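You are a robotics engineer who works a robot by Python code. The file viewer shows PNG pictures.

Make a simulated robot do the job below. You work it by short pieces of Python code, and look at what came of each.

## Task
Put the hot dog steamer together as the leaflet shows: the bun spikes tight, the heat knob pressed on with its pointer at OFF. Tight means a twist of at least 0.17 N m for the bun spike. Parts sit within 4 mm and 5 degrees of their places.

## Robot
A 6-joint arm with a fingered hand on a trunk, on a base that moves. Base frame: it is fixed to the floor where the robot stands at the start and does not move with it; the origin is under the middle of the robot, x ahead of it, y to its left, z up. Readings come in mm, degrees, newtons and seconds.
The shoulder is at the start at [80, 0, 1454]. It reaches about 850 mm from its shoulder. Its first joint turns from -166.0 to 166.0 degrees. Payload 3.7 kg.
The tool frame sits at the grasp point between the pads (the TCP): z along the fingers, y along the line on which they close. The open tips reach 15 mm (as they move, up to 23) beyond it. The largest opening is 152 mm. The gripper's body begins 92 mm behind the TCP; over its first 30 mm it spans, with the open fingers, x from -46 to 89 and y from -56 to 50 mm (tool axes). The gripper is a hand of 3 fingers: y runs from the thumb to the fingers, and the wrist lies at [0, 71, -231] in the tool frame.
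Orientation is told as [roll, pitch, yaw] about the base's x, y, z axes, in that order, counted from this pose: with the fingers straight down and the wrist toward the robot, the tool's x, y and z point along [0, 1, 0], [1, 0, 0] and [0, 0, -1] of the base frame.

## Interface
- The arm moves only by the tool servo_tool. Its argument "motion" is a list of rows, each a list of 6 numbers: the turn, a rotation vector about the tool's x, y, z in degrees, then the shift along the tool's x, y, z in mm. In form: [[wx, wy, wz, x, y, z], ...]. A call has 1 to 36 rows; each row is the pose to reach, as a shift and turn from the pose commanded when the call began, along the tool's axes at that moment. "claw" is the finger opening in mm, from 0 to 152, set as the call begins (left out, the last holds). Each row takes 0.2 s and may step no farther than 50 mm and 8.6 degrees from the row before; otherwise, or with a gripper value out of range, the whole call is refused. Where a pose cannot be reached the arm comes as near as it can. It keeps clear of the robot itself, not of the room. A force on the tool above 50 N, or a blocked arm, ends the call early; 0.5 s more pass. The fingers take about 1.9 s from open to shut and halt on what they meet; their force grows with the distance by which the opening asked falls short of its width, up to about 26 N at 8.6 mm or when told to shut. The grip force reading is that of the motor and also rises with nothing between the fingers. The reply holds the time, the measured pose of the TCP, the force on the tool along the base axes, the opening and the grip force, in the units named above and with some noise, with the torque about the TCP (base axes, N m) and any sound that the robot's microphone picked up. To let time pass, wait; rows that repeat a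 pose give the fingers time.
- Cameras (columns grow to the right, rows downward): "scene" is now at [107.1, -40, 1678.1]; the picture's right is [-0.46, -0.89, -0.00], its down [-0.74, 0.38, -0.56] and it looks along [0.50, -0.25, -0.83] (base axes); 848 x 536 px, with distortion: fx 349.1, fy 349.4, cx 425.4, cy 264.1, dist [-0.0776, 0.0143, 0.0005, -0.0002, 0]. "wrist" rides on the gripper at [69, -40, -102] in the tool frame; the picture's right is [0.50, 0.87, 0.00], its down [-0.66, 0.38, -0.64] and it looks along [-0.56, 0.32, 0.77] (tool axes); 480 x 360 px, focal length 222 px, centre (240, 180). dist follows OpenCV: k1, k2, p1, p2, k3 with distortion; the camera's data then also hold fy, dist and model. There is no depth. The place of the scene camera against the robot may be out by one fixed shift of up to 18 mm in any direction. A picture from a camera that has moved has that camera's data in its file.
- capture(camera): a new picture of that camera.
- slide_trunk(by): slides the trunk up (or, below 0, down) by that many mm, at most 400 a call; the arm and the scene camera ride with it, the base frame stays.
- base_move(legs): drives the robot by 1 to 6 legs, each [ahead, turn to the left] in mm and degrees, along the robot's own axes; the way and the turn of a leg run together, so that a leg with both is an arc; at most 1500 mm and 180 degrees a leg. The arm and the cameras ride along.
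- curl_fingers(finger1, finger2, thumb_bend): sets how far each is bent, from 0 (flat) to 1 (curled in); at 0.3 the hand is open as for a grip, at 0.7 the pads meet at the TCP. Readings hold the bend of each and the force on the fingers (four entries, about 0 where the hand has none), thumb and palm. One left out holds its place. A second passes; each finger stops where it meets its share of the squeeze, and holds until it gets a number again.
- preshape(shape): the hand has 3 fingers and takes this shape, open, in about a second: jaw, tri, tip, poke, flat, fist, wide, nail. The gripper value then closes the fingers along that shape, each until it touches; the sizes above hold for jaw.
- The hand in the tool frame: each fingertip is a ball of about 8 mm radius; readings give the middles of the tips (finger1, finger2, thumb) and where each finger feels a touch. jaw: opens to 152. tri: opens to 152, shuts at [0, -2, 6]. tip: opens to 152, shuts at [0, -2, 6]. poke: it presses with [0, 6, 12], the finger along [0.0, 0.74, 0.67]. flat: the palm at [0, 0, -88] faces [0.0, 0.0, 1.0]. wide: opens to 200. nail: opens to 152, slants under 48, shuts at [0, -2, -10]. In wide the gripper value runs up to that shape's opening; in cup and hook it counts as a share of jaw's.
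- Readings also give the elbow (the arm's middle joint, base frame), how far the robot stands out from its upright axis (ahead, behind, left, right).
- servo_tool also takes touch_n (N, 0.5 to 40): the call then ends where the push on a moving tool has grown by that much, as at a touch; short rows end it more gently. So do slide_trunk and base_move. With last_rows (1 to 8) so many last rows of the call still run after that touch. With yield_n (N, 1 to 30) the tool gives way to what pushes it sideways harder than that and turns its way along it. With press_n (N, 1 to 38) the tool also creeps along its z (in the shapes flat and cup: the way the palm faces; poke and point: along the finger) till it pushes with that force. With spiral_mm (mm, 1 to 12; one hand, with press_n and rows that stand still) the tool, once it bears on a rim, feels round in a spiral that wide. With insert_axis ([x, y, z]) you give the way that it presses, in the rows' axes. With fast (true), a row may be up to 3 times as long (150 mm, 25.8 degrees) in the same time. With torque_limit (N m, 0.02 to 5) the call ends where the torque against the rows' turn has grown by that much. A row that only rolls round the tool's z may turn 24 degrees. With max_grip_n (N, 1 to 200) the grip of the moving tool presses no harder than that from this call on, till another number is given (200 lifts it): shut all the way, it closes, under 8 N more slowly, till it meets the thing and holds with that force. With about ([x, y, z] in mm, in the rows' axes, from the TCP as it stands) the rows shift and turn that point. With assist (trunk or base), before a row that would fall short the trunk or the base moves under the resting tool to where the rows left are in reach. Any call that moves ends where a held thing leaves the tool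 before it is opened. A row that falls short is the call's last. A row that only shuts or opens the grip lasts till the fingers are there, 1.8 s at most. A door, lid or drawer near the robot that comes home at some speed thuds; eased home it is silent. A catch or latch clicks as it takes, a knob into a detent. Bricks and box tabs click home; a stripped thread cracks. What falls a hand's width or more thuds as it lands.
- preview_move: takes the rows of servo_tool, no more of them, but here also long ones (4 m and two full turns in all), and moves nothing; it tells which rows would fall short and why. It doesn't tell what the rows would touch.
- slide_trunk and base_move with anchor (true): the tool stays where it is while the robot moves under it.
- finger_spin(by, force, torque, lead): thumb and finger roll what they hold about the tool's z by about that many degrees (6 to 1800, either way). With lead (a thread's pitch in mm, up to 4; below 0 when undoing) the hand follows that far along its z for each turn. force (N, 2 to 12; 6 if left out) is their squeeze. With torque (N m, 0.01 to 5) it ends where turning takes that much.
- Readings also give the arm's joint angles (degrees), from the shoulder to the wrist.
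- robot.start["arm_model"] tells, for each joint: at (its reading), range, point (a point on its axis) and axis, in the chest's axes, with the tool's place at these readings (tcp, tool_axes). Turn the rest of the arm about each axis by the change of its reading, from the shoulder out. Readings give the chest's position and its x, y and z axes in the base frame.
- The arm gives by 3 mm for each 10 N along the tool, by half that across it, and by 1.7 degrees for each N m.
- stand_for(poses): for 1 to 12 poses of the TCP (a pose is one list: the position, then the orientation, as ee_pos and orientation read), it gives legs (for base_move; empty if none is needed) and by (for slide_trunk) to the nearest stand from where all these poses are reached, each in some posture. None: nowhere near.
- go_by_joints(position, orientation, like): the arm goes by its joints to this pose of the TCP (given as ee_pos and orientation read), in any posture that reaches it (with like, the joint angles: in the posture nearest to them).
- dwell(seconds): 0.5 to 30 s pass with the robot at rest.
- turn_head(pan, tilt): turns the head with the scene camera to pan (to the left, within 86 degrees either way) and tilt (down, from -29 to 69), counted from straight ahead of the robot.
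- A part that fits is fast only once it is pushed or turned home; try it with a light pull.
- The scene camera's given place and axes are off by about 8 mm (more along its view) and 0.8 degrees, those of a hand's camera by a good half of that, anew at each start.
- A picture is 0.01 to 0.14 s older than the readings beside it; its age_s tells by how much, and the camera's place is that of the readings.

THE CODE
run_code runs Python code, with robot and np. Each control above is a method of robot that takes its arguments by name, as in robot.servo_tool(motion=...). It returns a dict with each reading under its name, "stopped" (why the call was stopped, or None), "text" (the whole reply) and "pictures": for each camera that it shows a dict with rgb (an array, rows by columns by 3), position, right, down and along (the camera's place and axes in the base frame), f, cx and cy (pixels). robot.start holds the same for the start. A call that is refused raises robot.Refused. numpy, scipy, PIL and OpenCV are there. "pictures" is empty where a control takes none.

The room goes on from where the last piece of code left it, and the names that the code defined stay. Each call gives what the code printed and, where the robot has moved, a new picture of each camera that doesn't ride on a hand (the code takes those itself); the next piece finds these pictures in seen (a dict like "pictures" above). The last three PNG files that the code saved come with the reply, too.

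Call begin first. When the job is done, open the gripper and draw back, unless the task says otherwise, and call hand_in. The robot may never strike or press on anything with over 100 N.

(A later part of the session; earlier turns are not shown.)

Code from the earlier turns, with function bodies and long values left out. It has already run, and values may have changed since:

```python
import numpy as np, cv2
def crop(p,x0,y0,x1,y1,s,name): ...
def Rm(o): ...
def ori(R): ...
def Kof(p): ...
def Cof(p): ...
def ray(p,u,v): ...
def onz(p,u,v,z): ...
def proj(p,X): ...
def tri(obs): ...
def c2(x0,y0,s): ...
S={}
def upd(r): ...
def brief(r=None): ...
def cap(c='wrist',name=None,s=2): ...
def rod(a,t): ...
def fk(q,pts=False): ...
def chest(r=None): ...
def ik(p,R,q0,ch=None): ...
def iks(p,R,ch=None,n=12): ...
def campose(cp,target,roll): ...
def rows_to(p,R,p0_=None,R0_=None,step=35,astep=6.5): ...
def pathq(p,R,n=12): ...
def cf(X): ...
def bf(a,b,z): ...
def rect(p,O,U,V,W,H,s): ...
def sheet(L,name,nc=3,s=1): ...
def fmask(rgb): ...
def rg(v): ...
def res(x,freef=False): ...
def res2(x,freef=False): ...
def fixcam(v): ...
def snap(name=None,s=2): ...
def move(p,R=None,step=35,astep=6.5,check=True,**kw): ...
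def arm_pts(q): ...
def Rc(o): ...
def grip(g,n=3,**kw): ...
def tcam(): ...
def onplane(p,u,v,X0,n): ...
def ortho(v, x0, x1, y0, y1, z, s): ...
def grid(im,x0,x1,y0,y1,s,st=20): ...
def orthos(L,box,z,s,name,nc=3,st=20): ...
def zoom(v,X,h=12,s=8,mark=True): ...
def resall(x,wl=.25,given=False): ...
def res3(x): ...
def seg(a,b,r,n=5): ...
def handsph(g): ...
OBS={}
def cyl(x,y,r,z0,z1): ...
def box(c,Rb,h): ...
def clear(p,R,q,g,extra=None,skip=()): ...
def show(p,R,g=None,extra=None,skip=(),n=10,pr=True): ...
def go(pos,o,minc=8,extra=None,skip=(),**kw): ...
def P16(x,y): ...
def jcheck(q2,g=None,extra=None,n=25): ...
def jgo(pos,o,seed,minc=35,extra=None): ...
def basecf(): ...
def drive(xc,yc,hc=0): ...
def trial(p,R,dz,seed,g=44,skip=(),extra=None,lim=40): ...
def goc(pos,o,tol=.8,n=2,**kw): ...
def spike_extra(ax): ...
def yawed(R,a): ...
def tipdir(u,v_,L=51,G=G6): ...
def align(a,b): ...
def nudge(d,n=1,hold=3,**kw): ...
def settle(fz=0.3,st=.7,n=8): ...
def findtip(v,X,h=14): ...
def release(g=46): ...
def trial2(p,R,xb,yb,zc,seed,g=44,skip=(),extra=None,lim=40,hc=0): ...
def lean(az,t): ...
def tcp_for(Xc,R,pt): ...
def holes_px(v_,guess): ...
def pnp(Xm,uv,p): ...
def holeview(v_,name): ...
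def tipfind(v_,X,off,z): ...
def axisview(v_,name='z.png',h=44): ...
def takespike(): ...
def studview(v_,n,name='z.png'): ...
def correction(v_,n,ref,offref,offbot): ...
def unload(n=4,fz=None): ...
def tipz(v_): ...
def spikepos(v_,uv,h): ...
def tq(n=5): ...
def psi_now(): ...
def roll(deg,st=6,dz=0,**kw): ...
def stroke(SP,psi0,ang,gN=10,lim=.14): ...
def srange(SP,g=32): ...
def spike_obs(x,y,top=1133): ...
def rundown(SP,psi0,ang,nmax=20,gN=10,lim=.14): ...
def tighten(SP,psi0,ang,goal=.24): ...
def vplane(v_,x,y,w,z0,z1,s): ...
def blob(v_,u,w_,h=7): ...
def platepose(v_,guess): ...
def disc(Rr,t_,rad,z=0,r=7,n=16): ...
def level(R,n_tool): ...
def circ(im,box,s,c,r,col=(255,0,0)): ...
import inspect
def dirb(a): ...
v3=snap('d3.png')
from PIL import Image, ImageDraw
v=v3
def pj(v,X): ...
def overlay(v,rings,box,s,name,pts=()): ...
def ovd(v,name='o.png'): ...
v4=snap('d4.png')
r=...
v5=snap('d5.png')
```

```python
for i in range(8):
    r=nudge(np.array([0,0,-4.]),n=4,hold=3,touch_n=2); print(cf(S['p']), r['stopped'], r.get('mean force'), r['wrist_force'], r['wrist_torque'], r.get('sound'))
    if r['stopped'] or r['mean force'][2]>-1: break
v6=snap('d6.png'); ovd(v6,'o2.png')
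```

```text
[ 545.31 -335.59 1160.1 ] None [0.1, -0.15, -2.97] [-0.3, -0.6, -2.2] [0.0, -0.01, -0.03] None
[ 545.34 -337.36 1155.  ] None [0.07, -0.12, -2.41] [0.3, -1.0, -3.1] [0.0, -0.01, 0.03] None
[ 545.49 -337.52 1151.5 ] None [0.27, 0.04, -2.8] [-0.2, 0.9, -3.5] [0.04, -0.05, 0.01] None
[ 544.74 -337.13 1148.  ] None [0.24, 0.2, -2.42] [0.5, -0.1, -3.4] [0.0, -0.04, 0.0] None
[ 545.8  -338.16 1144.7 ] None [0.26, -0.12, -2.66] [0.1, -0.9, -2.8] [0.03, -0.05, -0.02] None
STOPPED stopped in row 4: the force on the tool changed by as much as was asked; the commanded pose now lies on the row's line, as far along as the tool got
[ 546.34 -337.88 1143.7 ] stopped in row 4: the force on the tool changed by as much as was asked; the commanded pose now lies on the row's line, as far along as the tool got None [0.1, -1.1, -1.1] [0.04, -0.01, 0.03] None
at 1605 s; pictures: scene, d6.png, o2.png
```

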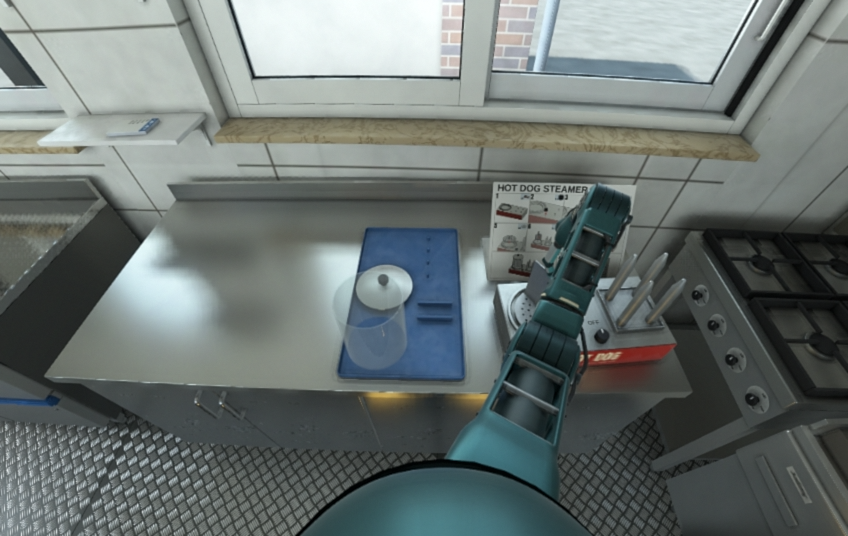

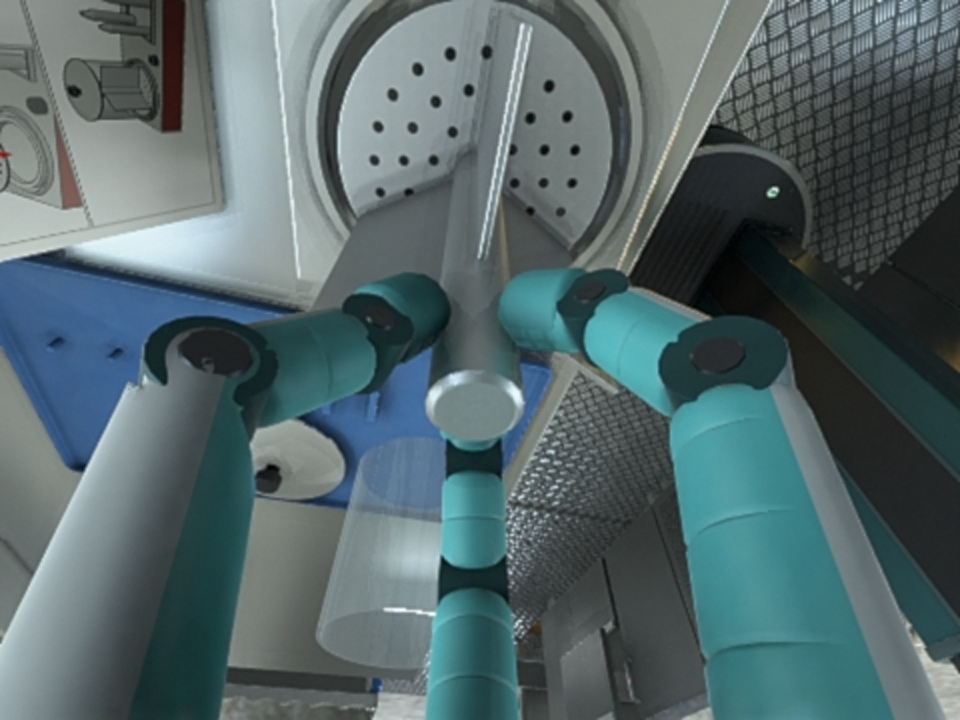

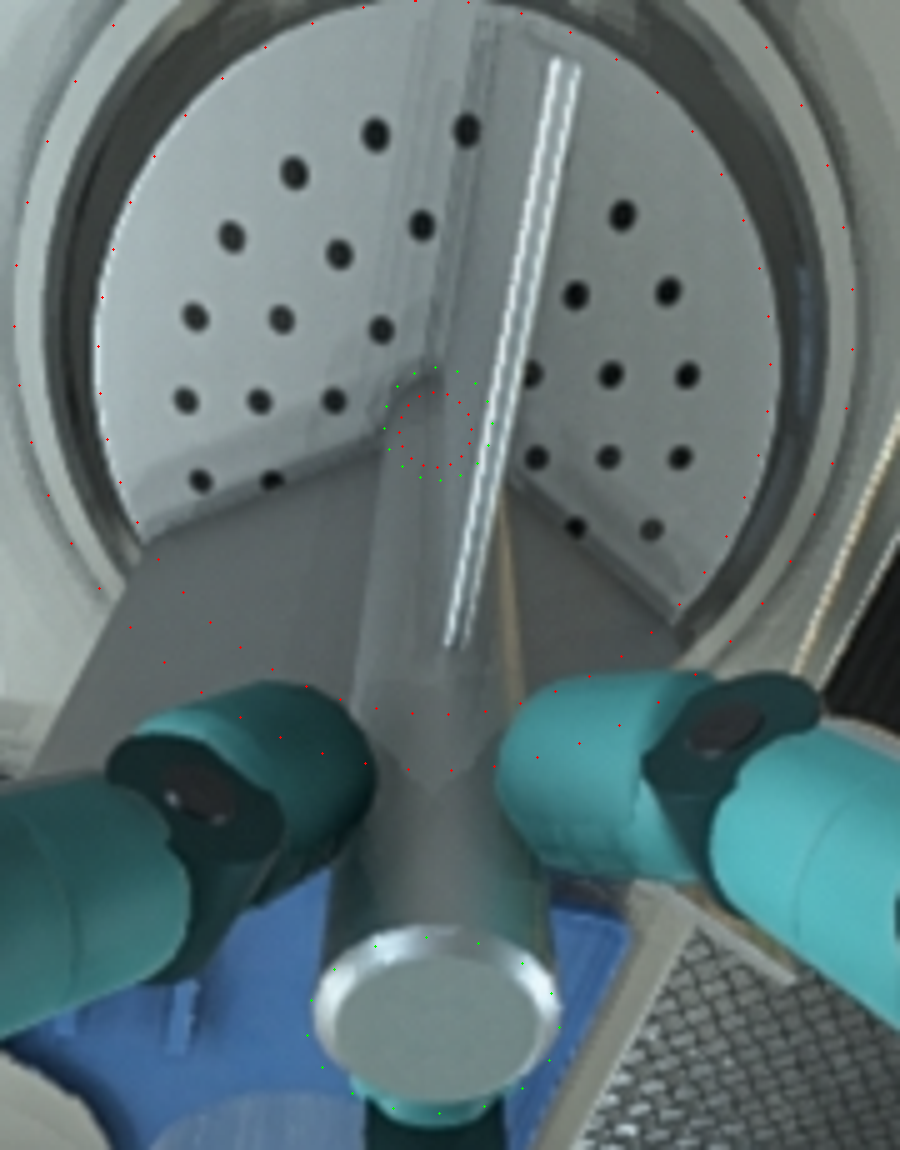

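```python
def o2p(x,y,box=(150,0),s=5): return (box[0]+x/s-.5, box[1]+y/s-.5)
for z in (1108,1112,1116):
    A=cf(np.asarray(onz(v6,*o2p(455,645),z)).reshape(-1)); B=cf(np.asarray(onz(v6,*o2p(566,62),z)).reshape(-1))
    print(z,A,B,np.degrees(np.arctan2(*(B-A)[[1,0]])),np.degrees(np.arctan2(B[1]+337.6,B[0]-547.3)),np.hypot(B[1]+337.6,B[0]-547.3))
r=robot.dwell(seconds=1.0); print(r.get('mean force'), r['wrist_force'])
r=nudge(np.array([0,0,-1.]),n=2,hold=4); print(cf(S['p']), r.get('mean force'))
```

```text
1108 [ 546.89 -349.63 1108.  ] [ 552.51 -409.66 1108.  ] -84.65172546971203 -85.86675310969255 72.2446186252141
1112 [ 547.44 -351.56 1112.  ] [ 552.89 -409.74 1112.  ] -84.65172546971192 -85.57158670011869 72.35656364169472
1116 [ 547.99 -353.49 1116.  ] [ 553.27 -409.82 1116.  ] -84.65172546971205 -85.27733998227812 72.4704229846942
[0.71, -0.39, -0.87] [0.3, -0.6, -1.6]
[ 546.25 -337.91 1143.7 ] [0.69, -0.15, -1.05]
at 1607 s; pictures: scene
```

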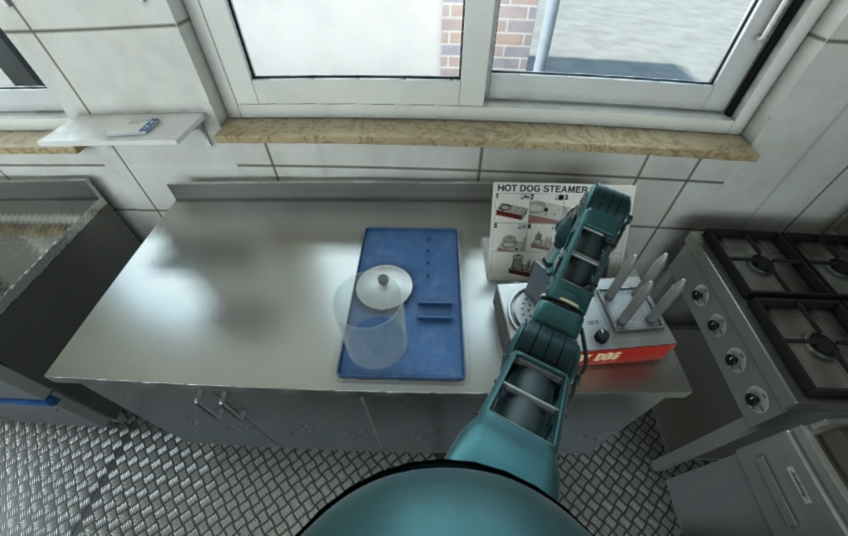

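```python
for i in range(4):
    r=nudge(np.array([0,0,-1.]),n=2,hold=4); print(cf(S['p']), r.get('mean force'))
    if r['mean force'][2]>3: break
settle(0.0); print(cf(S['p']), S['r'].get('mean force'))
v7=snap('d7.png')
```

```text
[ 546.35 -337.57 1143.3 ] [1.74, -0.75, 2.14]
[ 546.35 -337.57 1143.3 ] [1.99, -0.7, 2.39]
[ 546.9  -336.98 1142.3 ] [2.3, -0.93, 5.11]
[ 546.9  -336.98 1142.3 ] [2.43, -0.44, 5.19]
[ 546.9  -336.98 1142.3 ] [2.43, -0.44, 5.19]
at 1614 s; pictures: scene, d7.png
```

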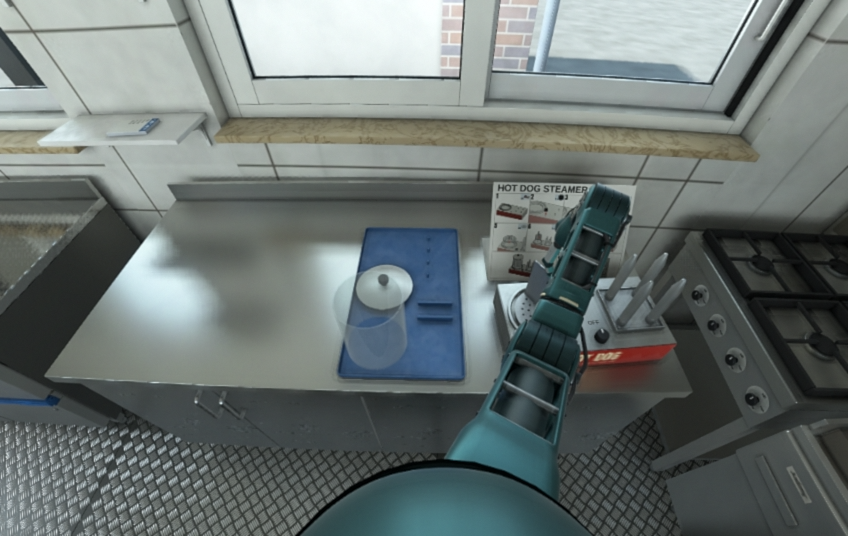

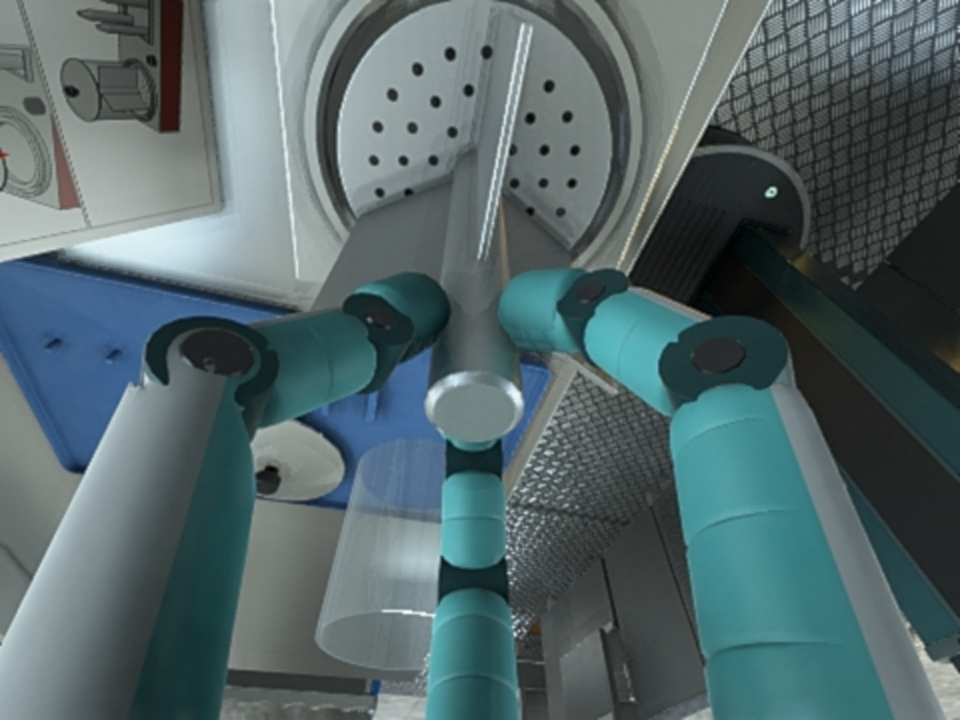

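```python
r=nudge(np.array([0.8,-0.2,1.8]),n=2,hold=4); print(cf(S['p']), r.get('mean force'))
r=grip(0,n=3,max_grip_n=4); print(r.get('mean force'))
r=grip(32,n=5); r=grip(46,n=4); brief(r)
v8=snap('d8.png')
r=nudge(np.array([0,0,60.]),n=6,hold=2); print(cf(S['p']), r.get('mean force'))
v9=snap('d9.png')
```

```text
[ 547.18 -336.89 1142.2 ] [1.46, -0.34, 3.77]
[1.27, -0.05, 4.46]
{'t': 1621.8, 'stopped': None, 'ee_pos': [420.3, -485.4, 1143.3], 'orientation': [0.3, -0.2, 147.6], 'wrist_force': [-0.9, 0.3, -1.1], 'wrist_torque': [0.02, -0.02, -0.02], 'finger_gap': 45.8, 'grasp_force': 0.1, 'joint angles': [30.5, 51.2, 0.0, 65.8, 9.0, -78.2, 167.0]}
[ 547.48 -336.16 1200.5 ] [-0.12, -0.03, 0.22]
at 1625 s; pictures: scene, d8.png, d9.png
```

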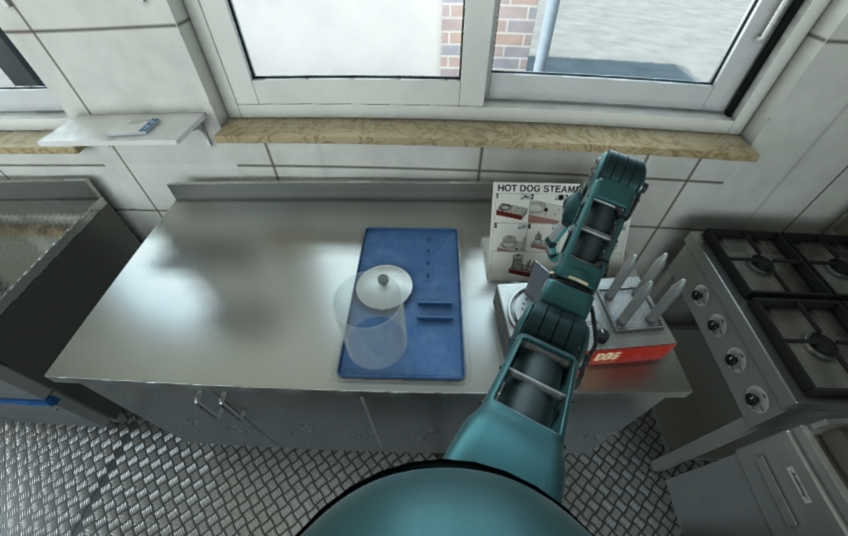

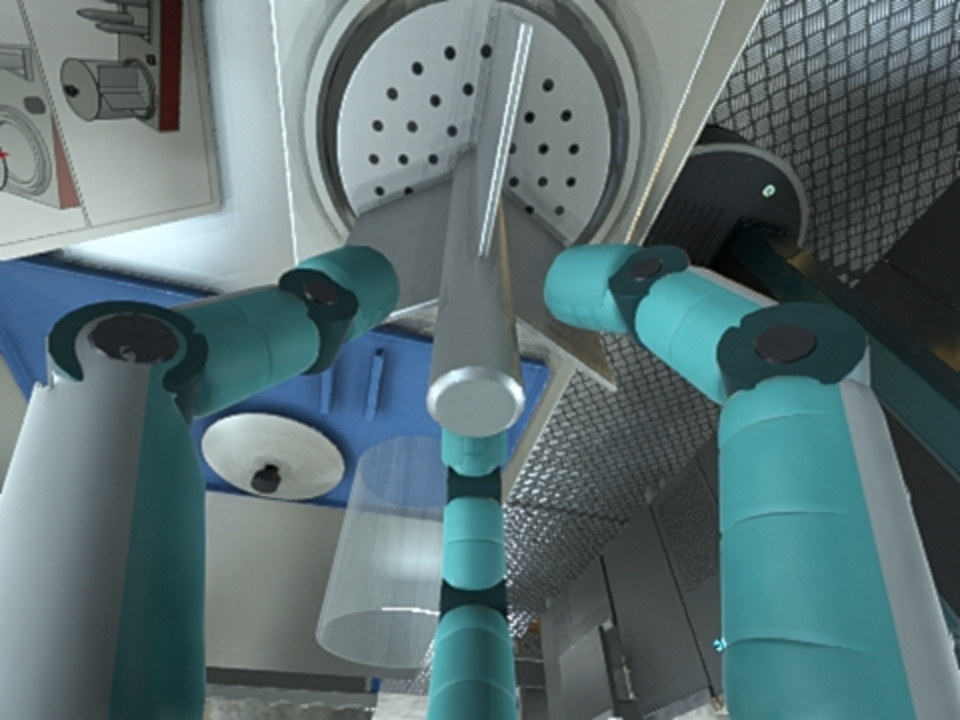

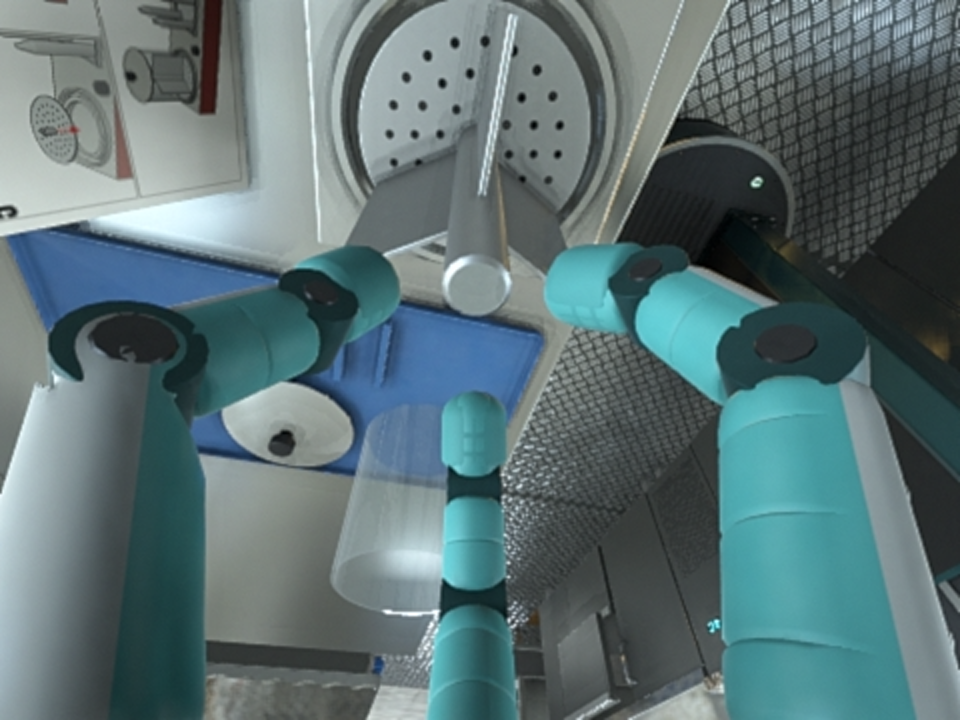

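```python
OBS.pop('pin')
OBS['divpost']=cyl(547.3,-337.6,12,980,1165)
OBS['divfins']=cyl(547.3,-337.6,72,980,1113)
seed=S['r']['joint angles']
for (x,y,z,ps) in [(508,97,1060,-120),(508,97,1060,-135),(508,97,1060,-150),(508,97,1060,-160),(508,97,1130,-150),(508,97,1170,-150),(530,60,1200,-160),(550,0,1260,-165),(560,-100,1320,-170),(560,-200,1365,-175),(547,-337,1380,-185),(547,-337,1365,-180),(547,-337,1365,-190),(547,-337,1250,-185),(547,-337,1153,-185)]:
    print((x,y,z,ps), trial(bf(x,y,z),Rc((0,0,ps)),0,seed,g=150,skip=('glass',)))
```

```text
(508, 97, 1060, -120) ([-10, 34, 0, 81, 29, -87, 137], 0, {})
(508, 97, 1060, -135) ([-12, 32, 0, 85, 20, -82, 152], 0, {})
(508, 97, 1060, -150) ([-14, 31, 0, 87, 10, -79, 167], 0, {})
(508, 97, 1060, -160) ([-14, 30, 0, 87, 6, -78, 172], 16, {})
(508, 97, 1130, -150) ([-14, 36, 0, 94, 9, -91, 169], 0, {})
(508, 97, 1170, -150) ([-14, 40, 0, 96, 10, -97, 170], 0, {})
(530, 60, 1200, -160) ([-10, 45, 0, 94, 6, -99, 172], 9, {})
(550, 0, 1260, -165) ([-3, 53, 0, 92, 7, -105, 172], 7, {})
(560, -100, 1320, -170) ([8, 62, 0, 87, 11, -110, 171], 0, {})
(560, -200, 1365, -175) ([19, 70, 0, 77, 15, -109, 168], 0, {})
(547, -337, 1380, -185) ([32, 78, 0, 60, 16, -101, 163], 0, {})
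(547, -337, 1365, -180) ([32, 76, 0, 61, 20, -101, 159], 0, {})
(547, -337, 1365, -190) ([31, 75, 0, 63, 13, -100, 167], 0, {})
(547, -337, 1250, -185) ([32, 61, 0, 68, 16, -92, 161], 0, {})
(547, -337, 1153, -185) ([32, 53, 0, 65, 16, -80, 157], 0, {'divfins': (27, 'h47')})
at 1625 s; pictures: none, as the robot has not moved
```

```python
r=go((545,-200,1215),(0,0,-165)); 
r=go((520,20,1190),(0,0,-140)); 
r=go((508.5,97.4,1170),(0,0,-135)); brief(r)
r=robot.preshape(shape='wide'); upd(r); brief(r); print(r['fingertips'])
g0=snap('g0.png'); p=cap('scene'); crop(p,300,170,700,400,3,'s.png')
```

```text
err 0.0 q [20, 50, 0, 85, 21, -100, 156] dq 2 {'divpost': (24, 'h15')}
err 0.0 q [-3, 43, 0, 96, 23, -103, 156] dq 3 {}
err 0.0 q [-12, 41, 0, 94, 20, -99, 158] dq 1 {}
{'t': 1630.0, 'stopped': None, 'ee_pos': [516.2, -59.7, 1169.7], 'orientation': [-0.2, -0.1, -152.8], 'wrist_force': [-0.2, 0.4, 0.1], 'wrist_torque': [0.01, 0.04, 0.0], 'finger_gap': 45.9, 'grasp_force': 0.1, 'joint angles': [-11.6, 41.2, 0.0, 93.7, 20.1, -98.9, 158.1]}
{'t': 1630.9, 'stopped': None, 'ee_pos': [516.1, -59.9, 1169.7], 'orientation': [-0.2, -0.1, -152.8], 'wrist_force': [0.1, -0.8, 0.1], 'wrist_torque': [-0.02, -0.04, -0.02], 'finger_gap': 168.0, 'grasp_force': 0.2, 'joint angles': [-11.6, 41.2, 0.0, 93.7, 20.1, -98.9, 158.1]}
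[[93.6, 53.7, -8.4], [-93.4, 52.8, -7.6], [0.3, -102.4, -4.6]]
at 1632 s; pictures: scene, g0.png, s.png
```

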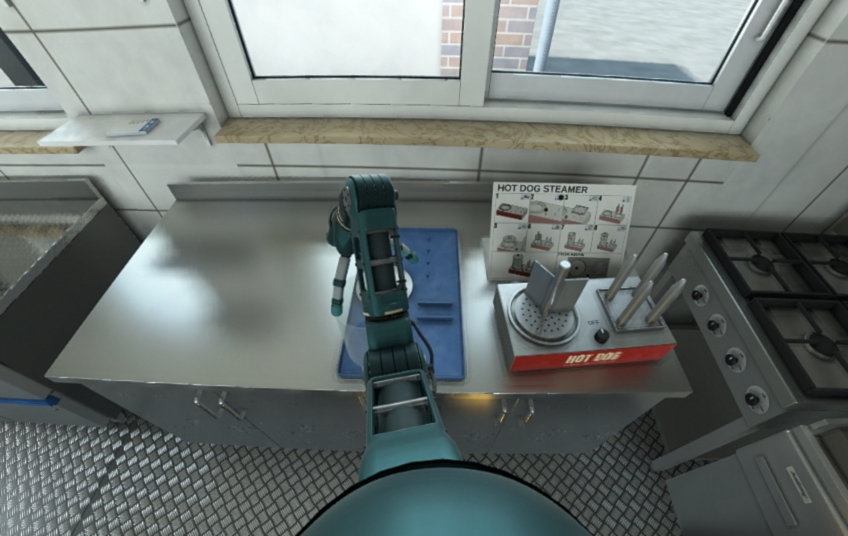

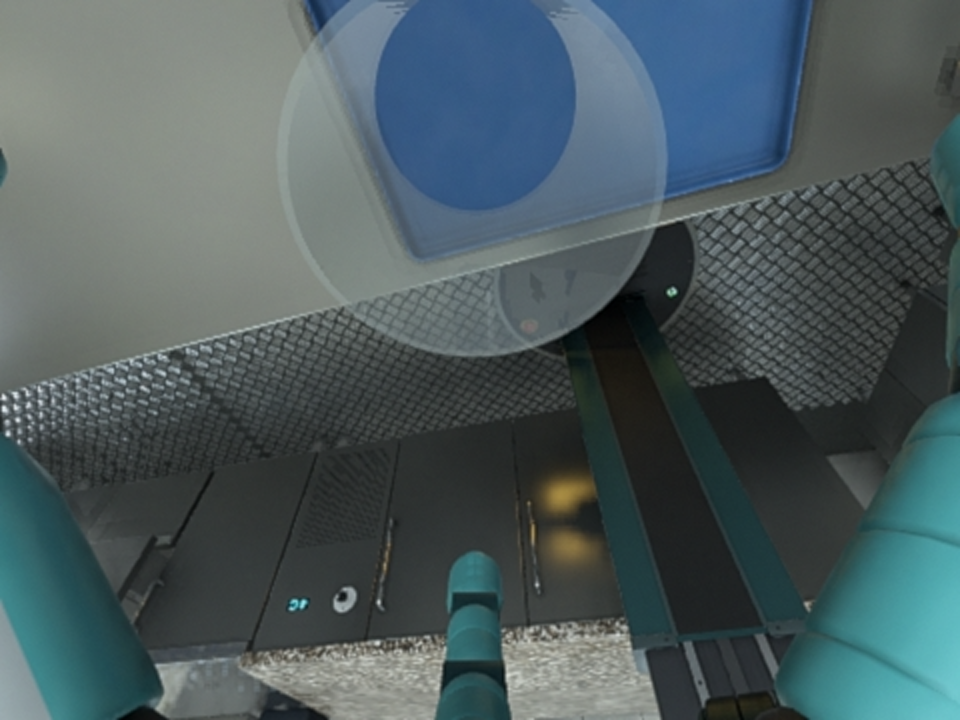

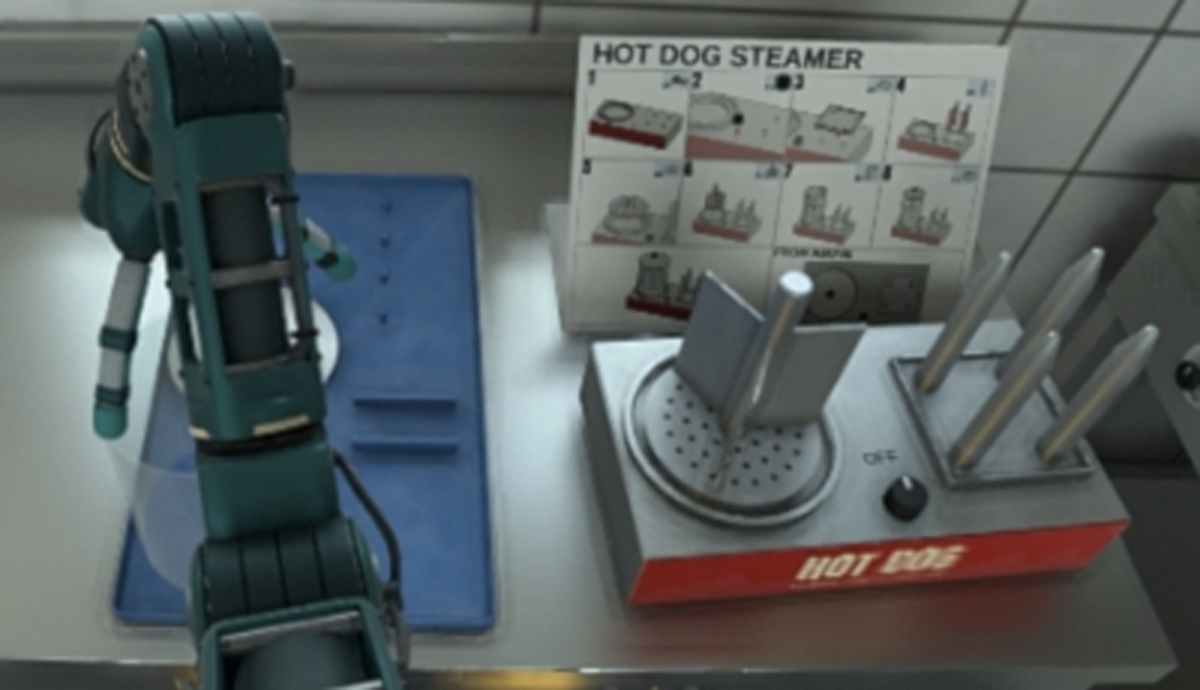

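```python
from scipy.ndimage import map_coordinates, gaussian_filter
def polar(v,c,z,r0,r1,na=360,dr=0.25):
    A=np.radians(np.arange(na)*360/na); Rr=np.arange(r0,r1,dr)
    P=np.array([[bf(c[0]+r_*np.cos(a),c[1]+r_*np.sin(a),z) for a in A] for r_ in Rr]).reshape(-1,3)
    U=np.asarray(proj(v,P)).reshape(len(Rr),na,-1)
    im=np.stack([map_coordinates(v['rgb'][...,k].astype(float),[U[...,1],U[...,0]],order=3,cval=0) for k in range(3)],-1)
    return np.clip(im,0,255).astype(np.uint8)
a=polar(g0,(508.5,97.4),1074,65,95); b=polar(g0,(508.5,97.4),875,65,95)
im=Image.fromarray(np.vstack([a,b])).resize((1080,720),Image.BICUBIC); d=ImageDraw.Draw(im)
for k in (0,1):
    for r_ in range(65,95,5): d.text((2,k*360+(r_-65)*12),str(r_),fill=(255,0,0)); d.line([0,k*360+(r_-65)*12,15,k*360+(r_-65)*12],fill=(255,0,0))
im.save('pol.png')
```

```text
at 1632 s; pictures: pol.png
```

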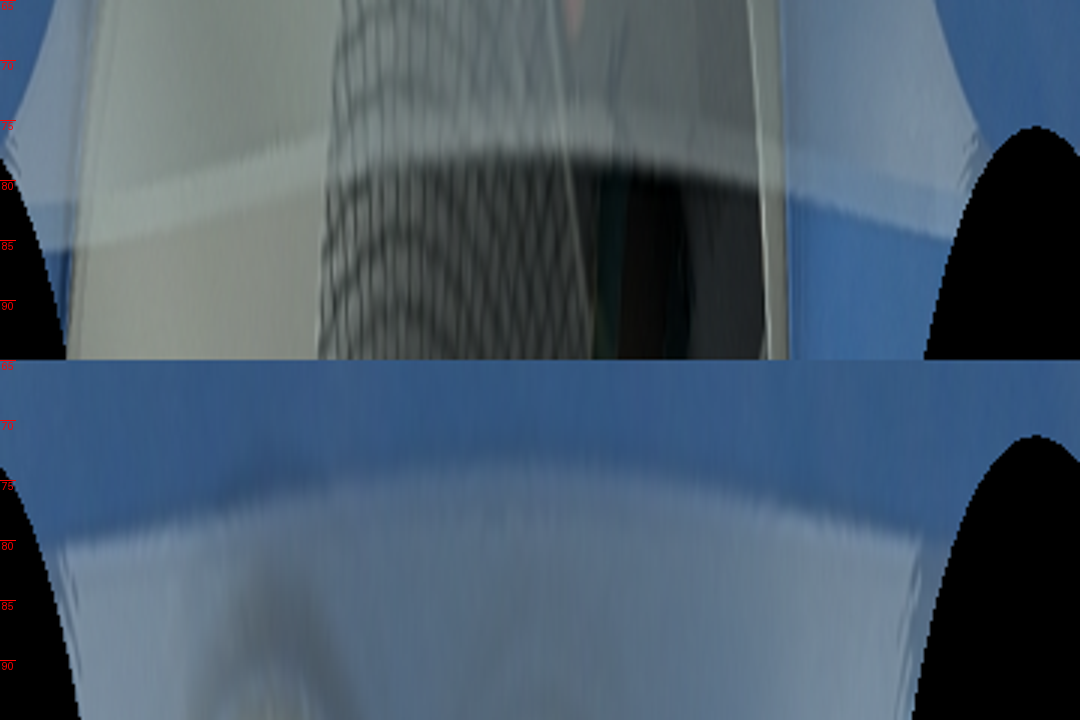

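```python
OBS['glass']=cyl(512.5,96.7,82,872,1074)
r=grip(190,n=4); print(r['finger_gap'],r['fingertips'])
r=go((512.5,96.7,1105),(0,0,-135),skip=('glass',),step=15); brief(r); r=nudge(np.zeros(3)); print(cf(S['p']))
g1=snap('g1.png')
def polshow(v,c,zs,name='pol.png',r0=70,r1=94):
    ims=[polar(v,c,z,r0,r1) for z in zs]; h=(r1-r0)*12
    im=Image.fromarray(np.vstack(ims)).resize((1080,h*len(zs)),Image.BICUBIC); d=ImageDraw.Draw(im)
    for k in range(len(zs)):
        for r_ in range(r0,r1,2): 
            d.text((2,k*h+(r_-r0)*12),str(r_),fill=(255,0,0))
            for x in range(0,1080,90): d.line([x,k*h+(r_-r0)*12,x+6,k*h+(r_-r0)*12],fill=(255,0,0))
    im.save(name)
polshow(g1,(512.5,96.7),(1074,875))
```

```text
188.7 [[89.3, 51.5, -5.8], [-89.3, 52.4, -5.9], [-0.4, -102.8, -5.7]]
err 0.0 q [-12, 36, 0, 88, 20, -89, 154] dq 1 {}
{'t': 1634.6, 'stopped': None, 'ee_pos': [517.0, -58.8, 1106.0], 'orientation': [-0.2, -0.1, -152.3], 'wrist_force': [-0.8, -0.1, -1.2], 'wrist_torque': [-0.01, -0.01, 0.01], 'finger_gap': 188.7, 'grasp_force': 0.1, 'joint angles': [-11.6, 35.8, 0.0, 88.4, 20.1, -89.1, 154.0]}
[ 510.74   98.43 1106.3 ]
at 1636 s; pictures: scene, g1.png, pol.png
```

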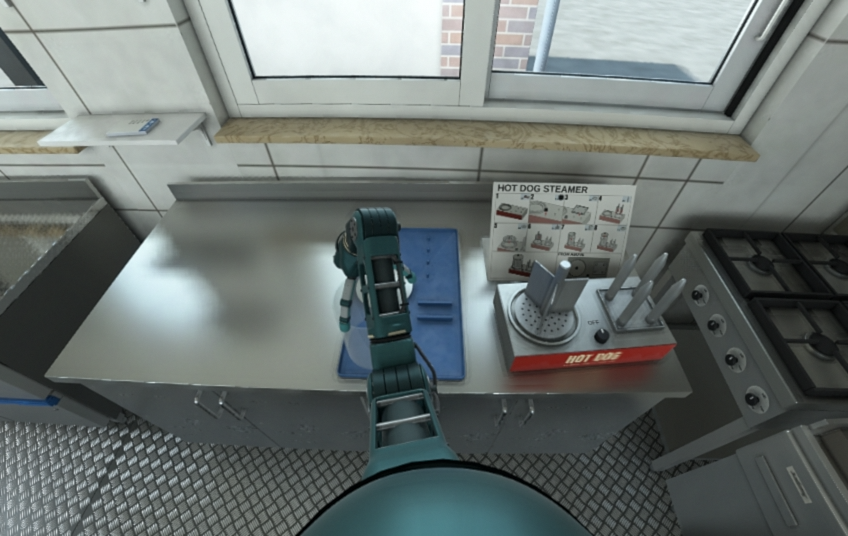

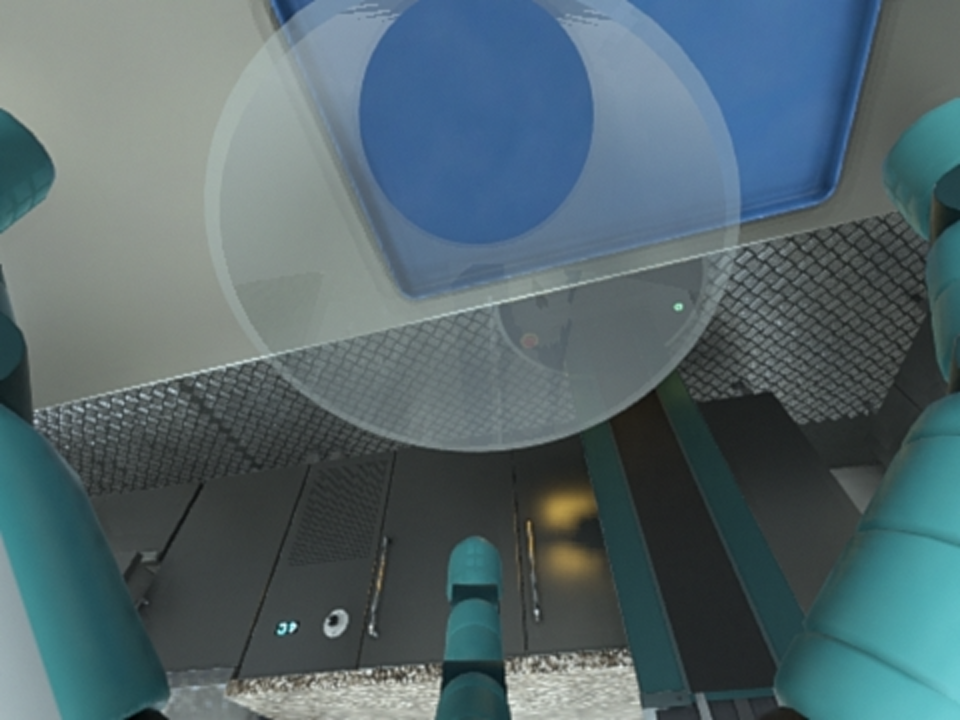

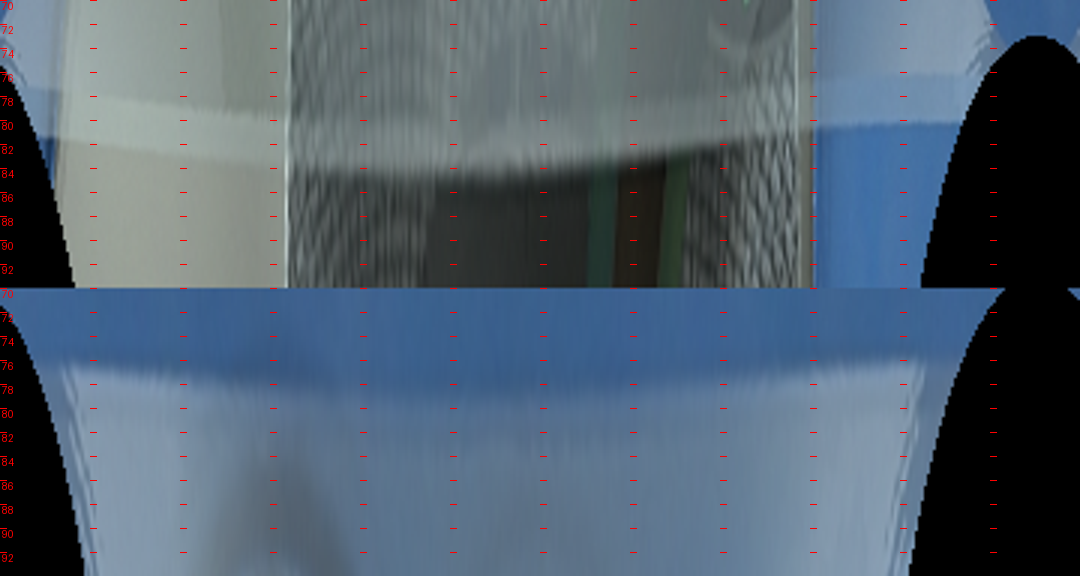

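```python
r=nudge(np.array([0,-0.3,-45.]),n=9,hold=3,touch_n=2); print(cf(S['p']), r['stopped'], r.get('mean force'), r['finger forces'])
g2=snap('g2.png'); polshow(g2,cf(S['p'])[:2],(1075,875))
p=cap('scene'); crop(p,300,170,480,400,4,'s.png')
```

```text
[ 511.69   97.06 1060.3 ] None [0.24, 0.12, -0.24] [0.1, 0.1, 0.0, 0.1, 0.1, 0.0]
at 1639 s; pictures: scene, g2.png, pol.png, s.png
```

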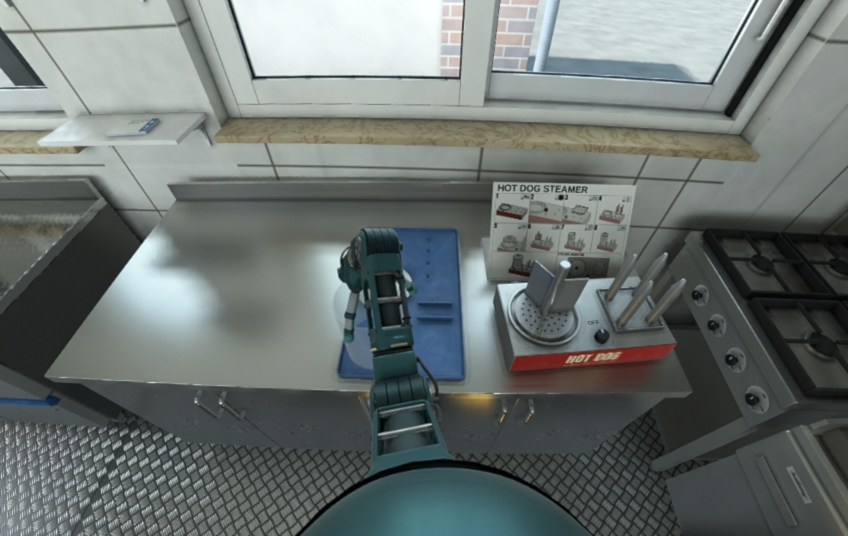

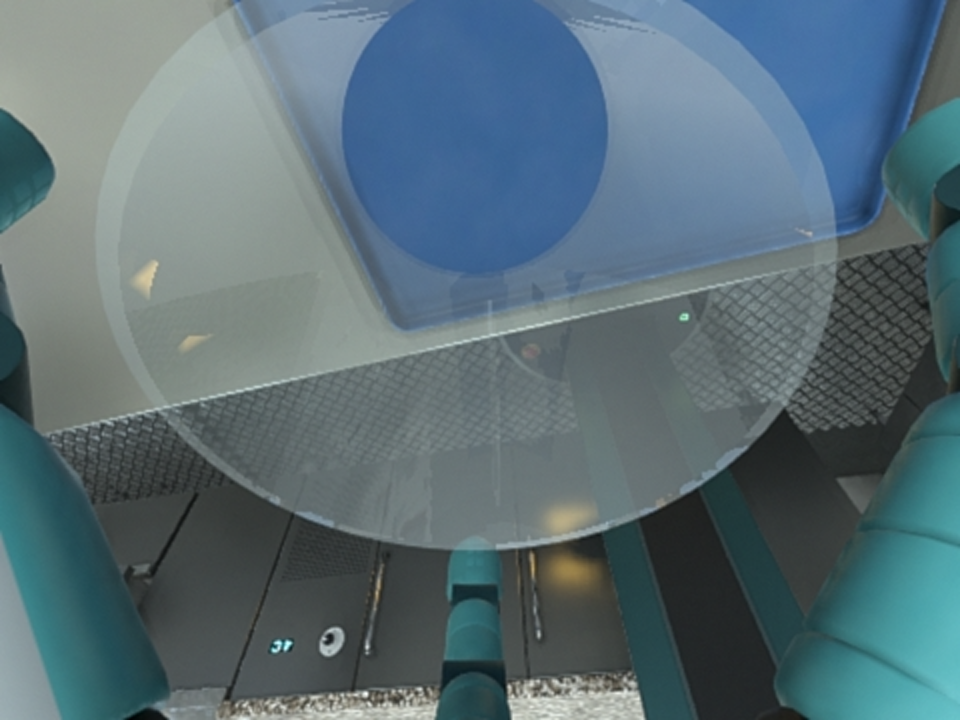

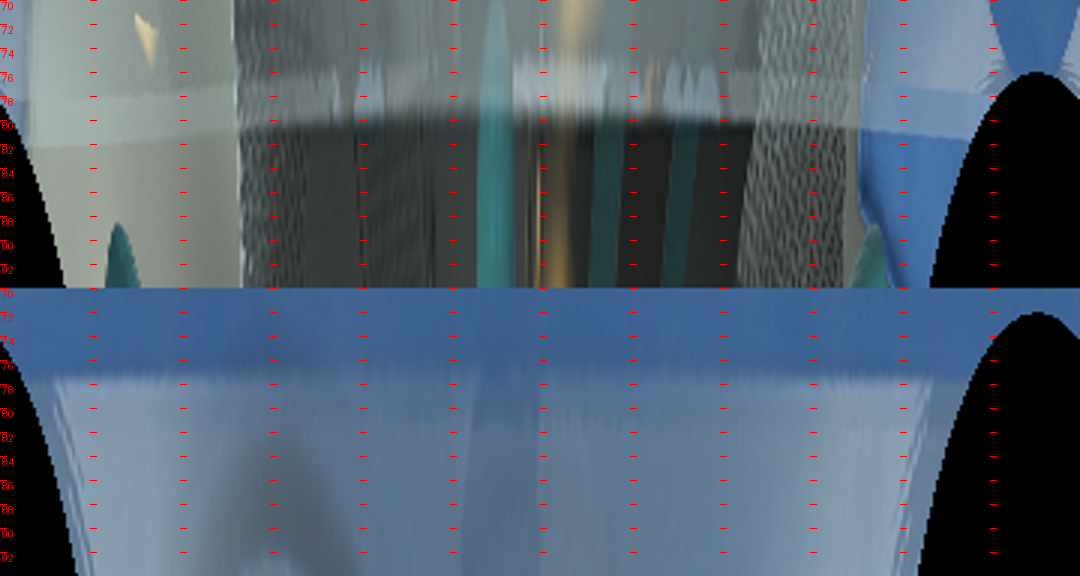

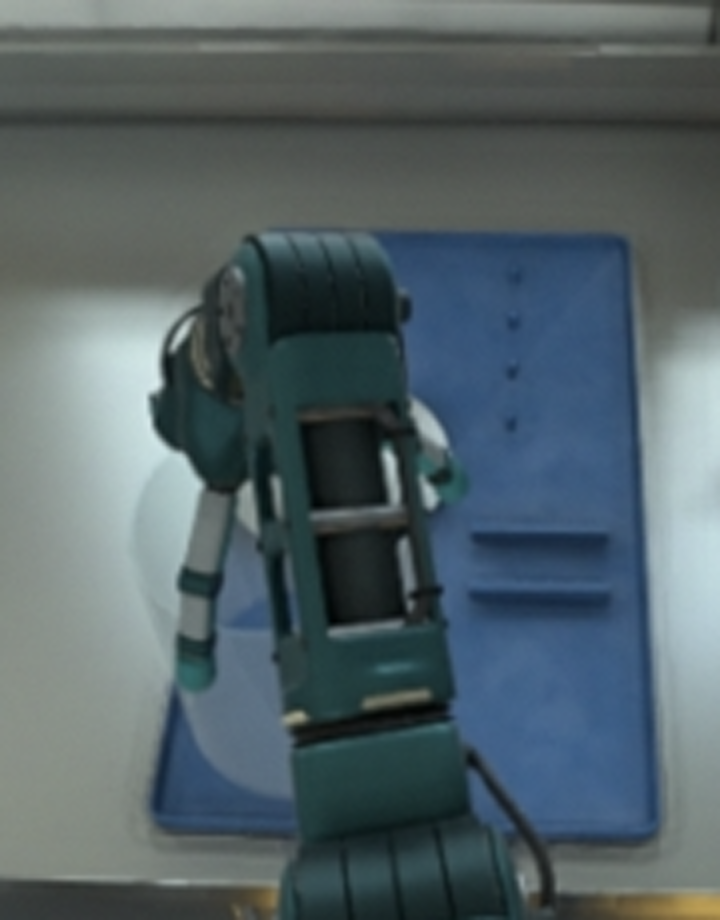

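```python
r=nudge(np.array([0,0,-3.]),n=2,hold=3,touch_n=2); print(cf(S['p']), r['stopped'], r.get('mean force'))
r=grip(172,n=5,max_grip_n=5); print(r['finger_gap'],r['finger forces'],r['fingertips'],r.get('mean force'))
r=grip(140,n=6,max_grip_n=5); print(r['finger_gap'],r['finger forces'],r['fingertips'],r.get('mean force')); print(r['text'])
g3=snap('g3.png')
```

```text
[ 511.33   97.89 1058.4 ] None [0.01, 0.14, -0.14]
172.5 [0.0, 0.0, 0.0, 0.1, 0.1, 0.1] [[81.1, 46.8, 0.3], [-81.2, 46.7, -0.8], [-0.2, -95.1, -0.4]] [0.05, 0.05, -0.02]
166.4 [3.8, 3.8, 0.1, 0.0, 3.2, 0.0] [[77.2, 45.1, 2.6], [-78.3, 45.6, 1.4], [0.0, -88.9, 2.9]] [0.31, 0.1, 1.5]
t: 1643.9
ee_pos: [517.0, -59.6, 1058.9]
orientation: [-0.1, -0.2, -152.4]
wrist_force: [0.4, 0.2, 2.1]
mean force: [0.31, 0.1, 1.5]
wrist_torque: [-0.01, 0.03, 0.02]
finger_gap: 166.4
grasp_force: 5.6
shape: wide
bend: [0.26, 0.25, 0.23]
finger forces: [3.8, 3.8, 0.1, 0.0, 3.2, 0.0]
fingertips: [[77.2, 45.1, 2.6], [-78.3, 45.6, 1.4], [0.0, -88.9, 2.9]]
touch: [[70.1, 40.0, -16.4], [-70.9, 39.5, -15.0], [-0.3, -82.6, -11.4]]
joint angles: [-11.5, 32.6, 0.0, 83.4, 20.3, -81.4, 151.1]
elbow: [206.8, -75.2, 1204.8]
joints allow a turn about the tool's z of: [20.0, -110.0]
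trunk travel left (down, up): [-835.0, 5.0]
robot x, y, heading: [-81.0, -33.3, -15.9]
stands out: [692.0, 268.0, 304.0, 304.0]
chest position: [-84.7, -35.3, 1474.6]
chest axes: [[0.9608, -0.2771, 0.0001], [0.2771, 0.9608, 0.0], [-0.0001, 0.0, 1.0]]
head pan, tilt: [-0.1, 47.9]
at 1644 s; pictures: scene, g3.png
```

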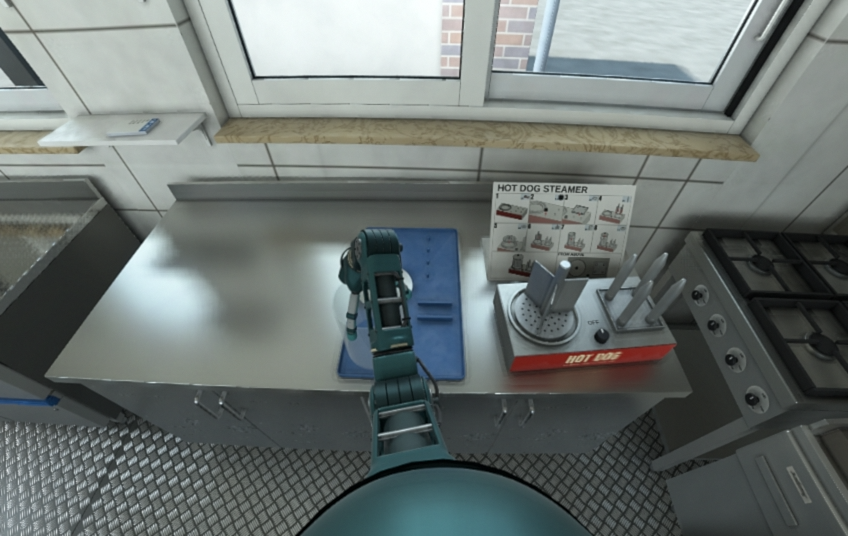

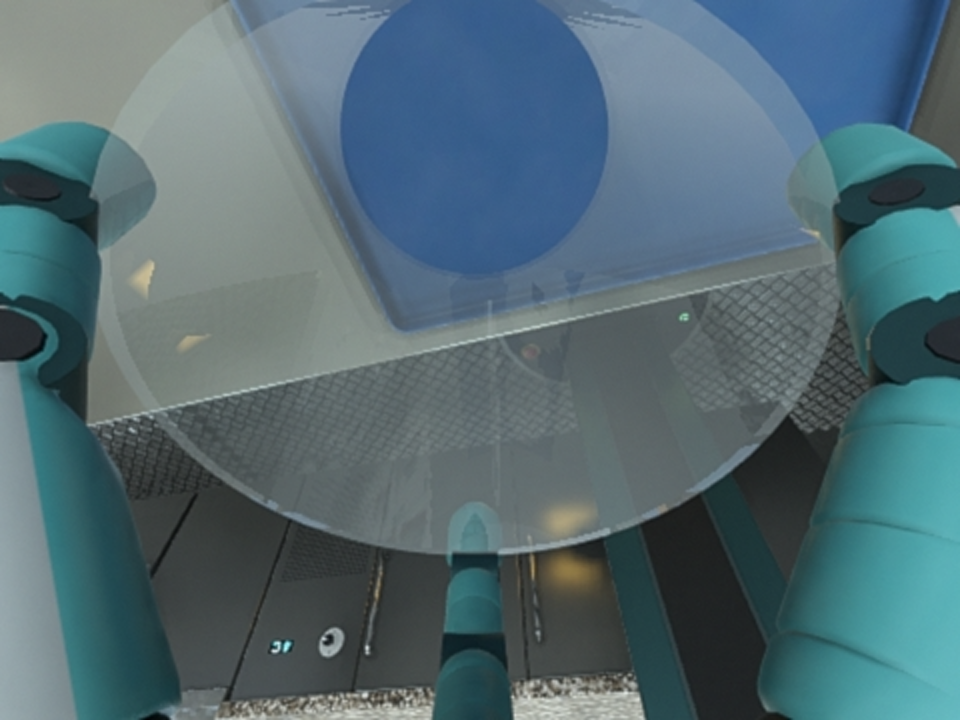

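```python
for f in (12,20,26):
    r=grip(140,n=4,max_grip_n=f); print(f,r['finger_gap'],r['grasp_force'],r['finger forces'],r['fingertips'],r.get('touch'),r.get('mean force'))
g4=snap('g4.png')
```

```text
12 159.7 11.7 [11.2, 11.4, 0.0, 0.0, 12.1, 0.0] [[75.8, 43.9, 2.4], [-75.9, 44.1, 3.3], [-0.1, -87.3, 2.6]] [[70.1, 40.0, -10.9], [-71.4, 39.8, -14.7], [-0.3, -82.0, -7.5]] [0.41, 0.02, 1.75]
20 149.7 20.2 [19.1, 20.0, 0.1, 0.1, 22.7, 0.0] [[75.4, 42.5, 2.7], [-75.0, 43.7, 3.0], [-0.1, -87.3, 2.6]] [[69.1, 39.8, -7.6], [-71.5, 40.7, -13.5], [-0.6, -82.0, -9.1]] [0.65, -0.17, 1.54]
26 157.7 23.7 [14.9, 14.8, 0.0, 0.0, 18.1, 0.0] [[74.9, 43.7, 3.1], [-75.4, 44.6, 3.4], [-0.1, -87.3, 2.6]] [[70.3, 40.0, -9.3], [-71.1, 40.1, -14.6], [-0.4, -81.4, -9.9]] [0.72, 0.3, 1.99]
at 1649 s; pictures: scene, g4.png
```

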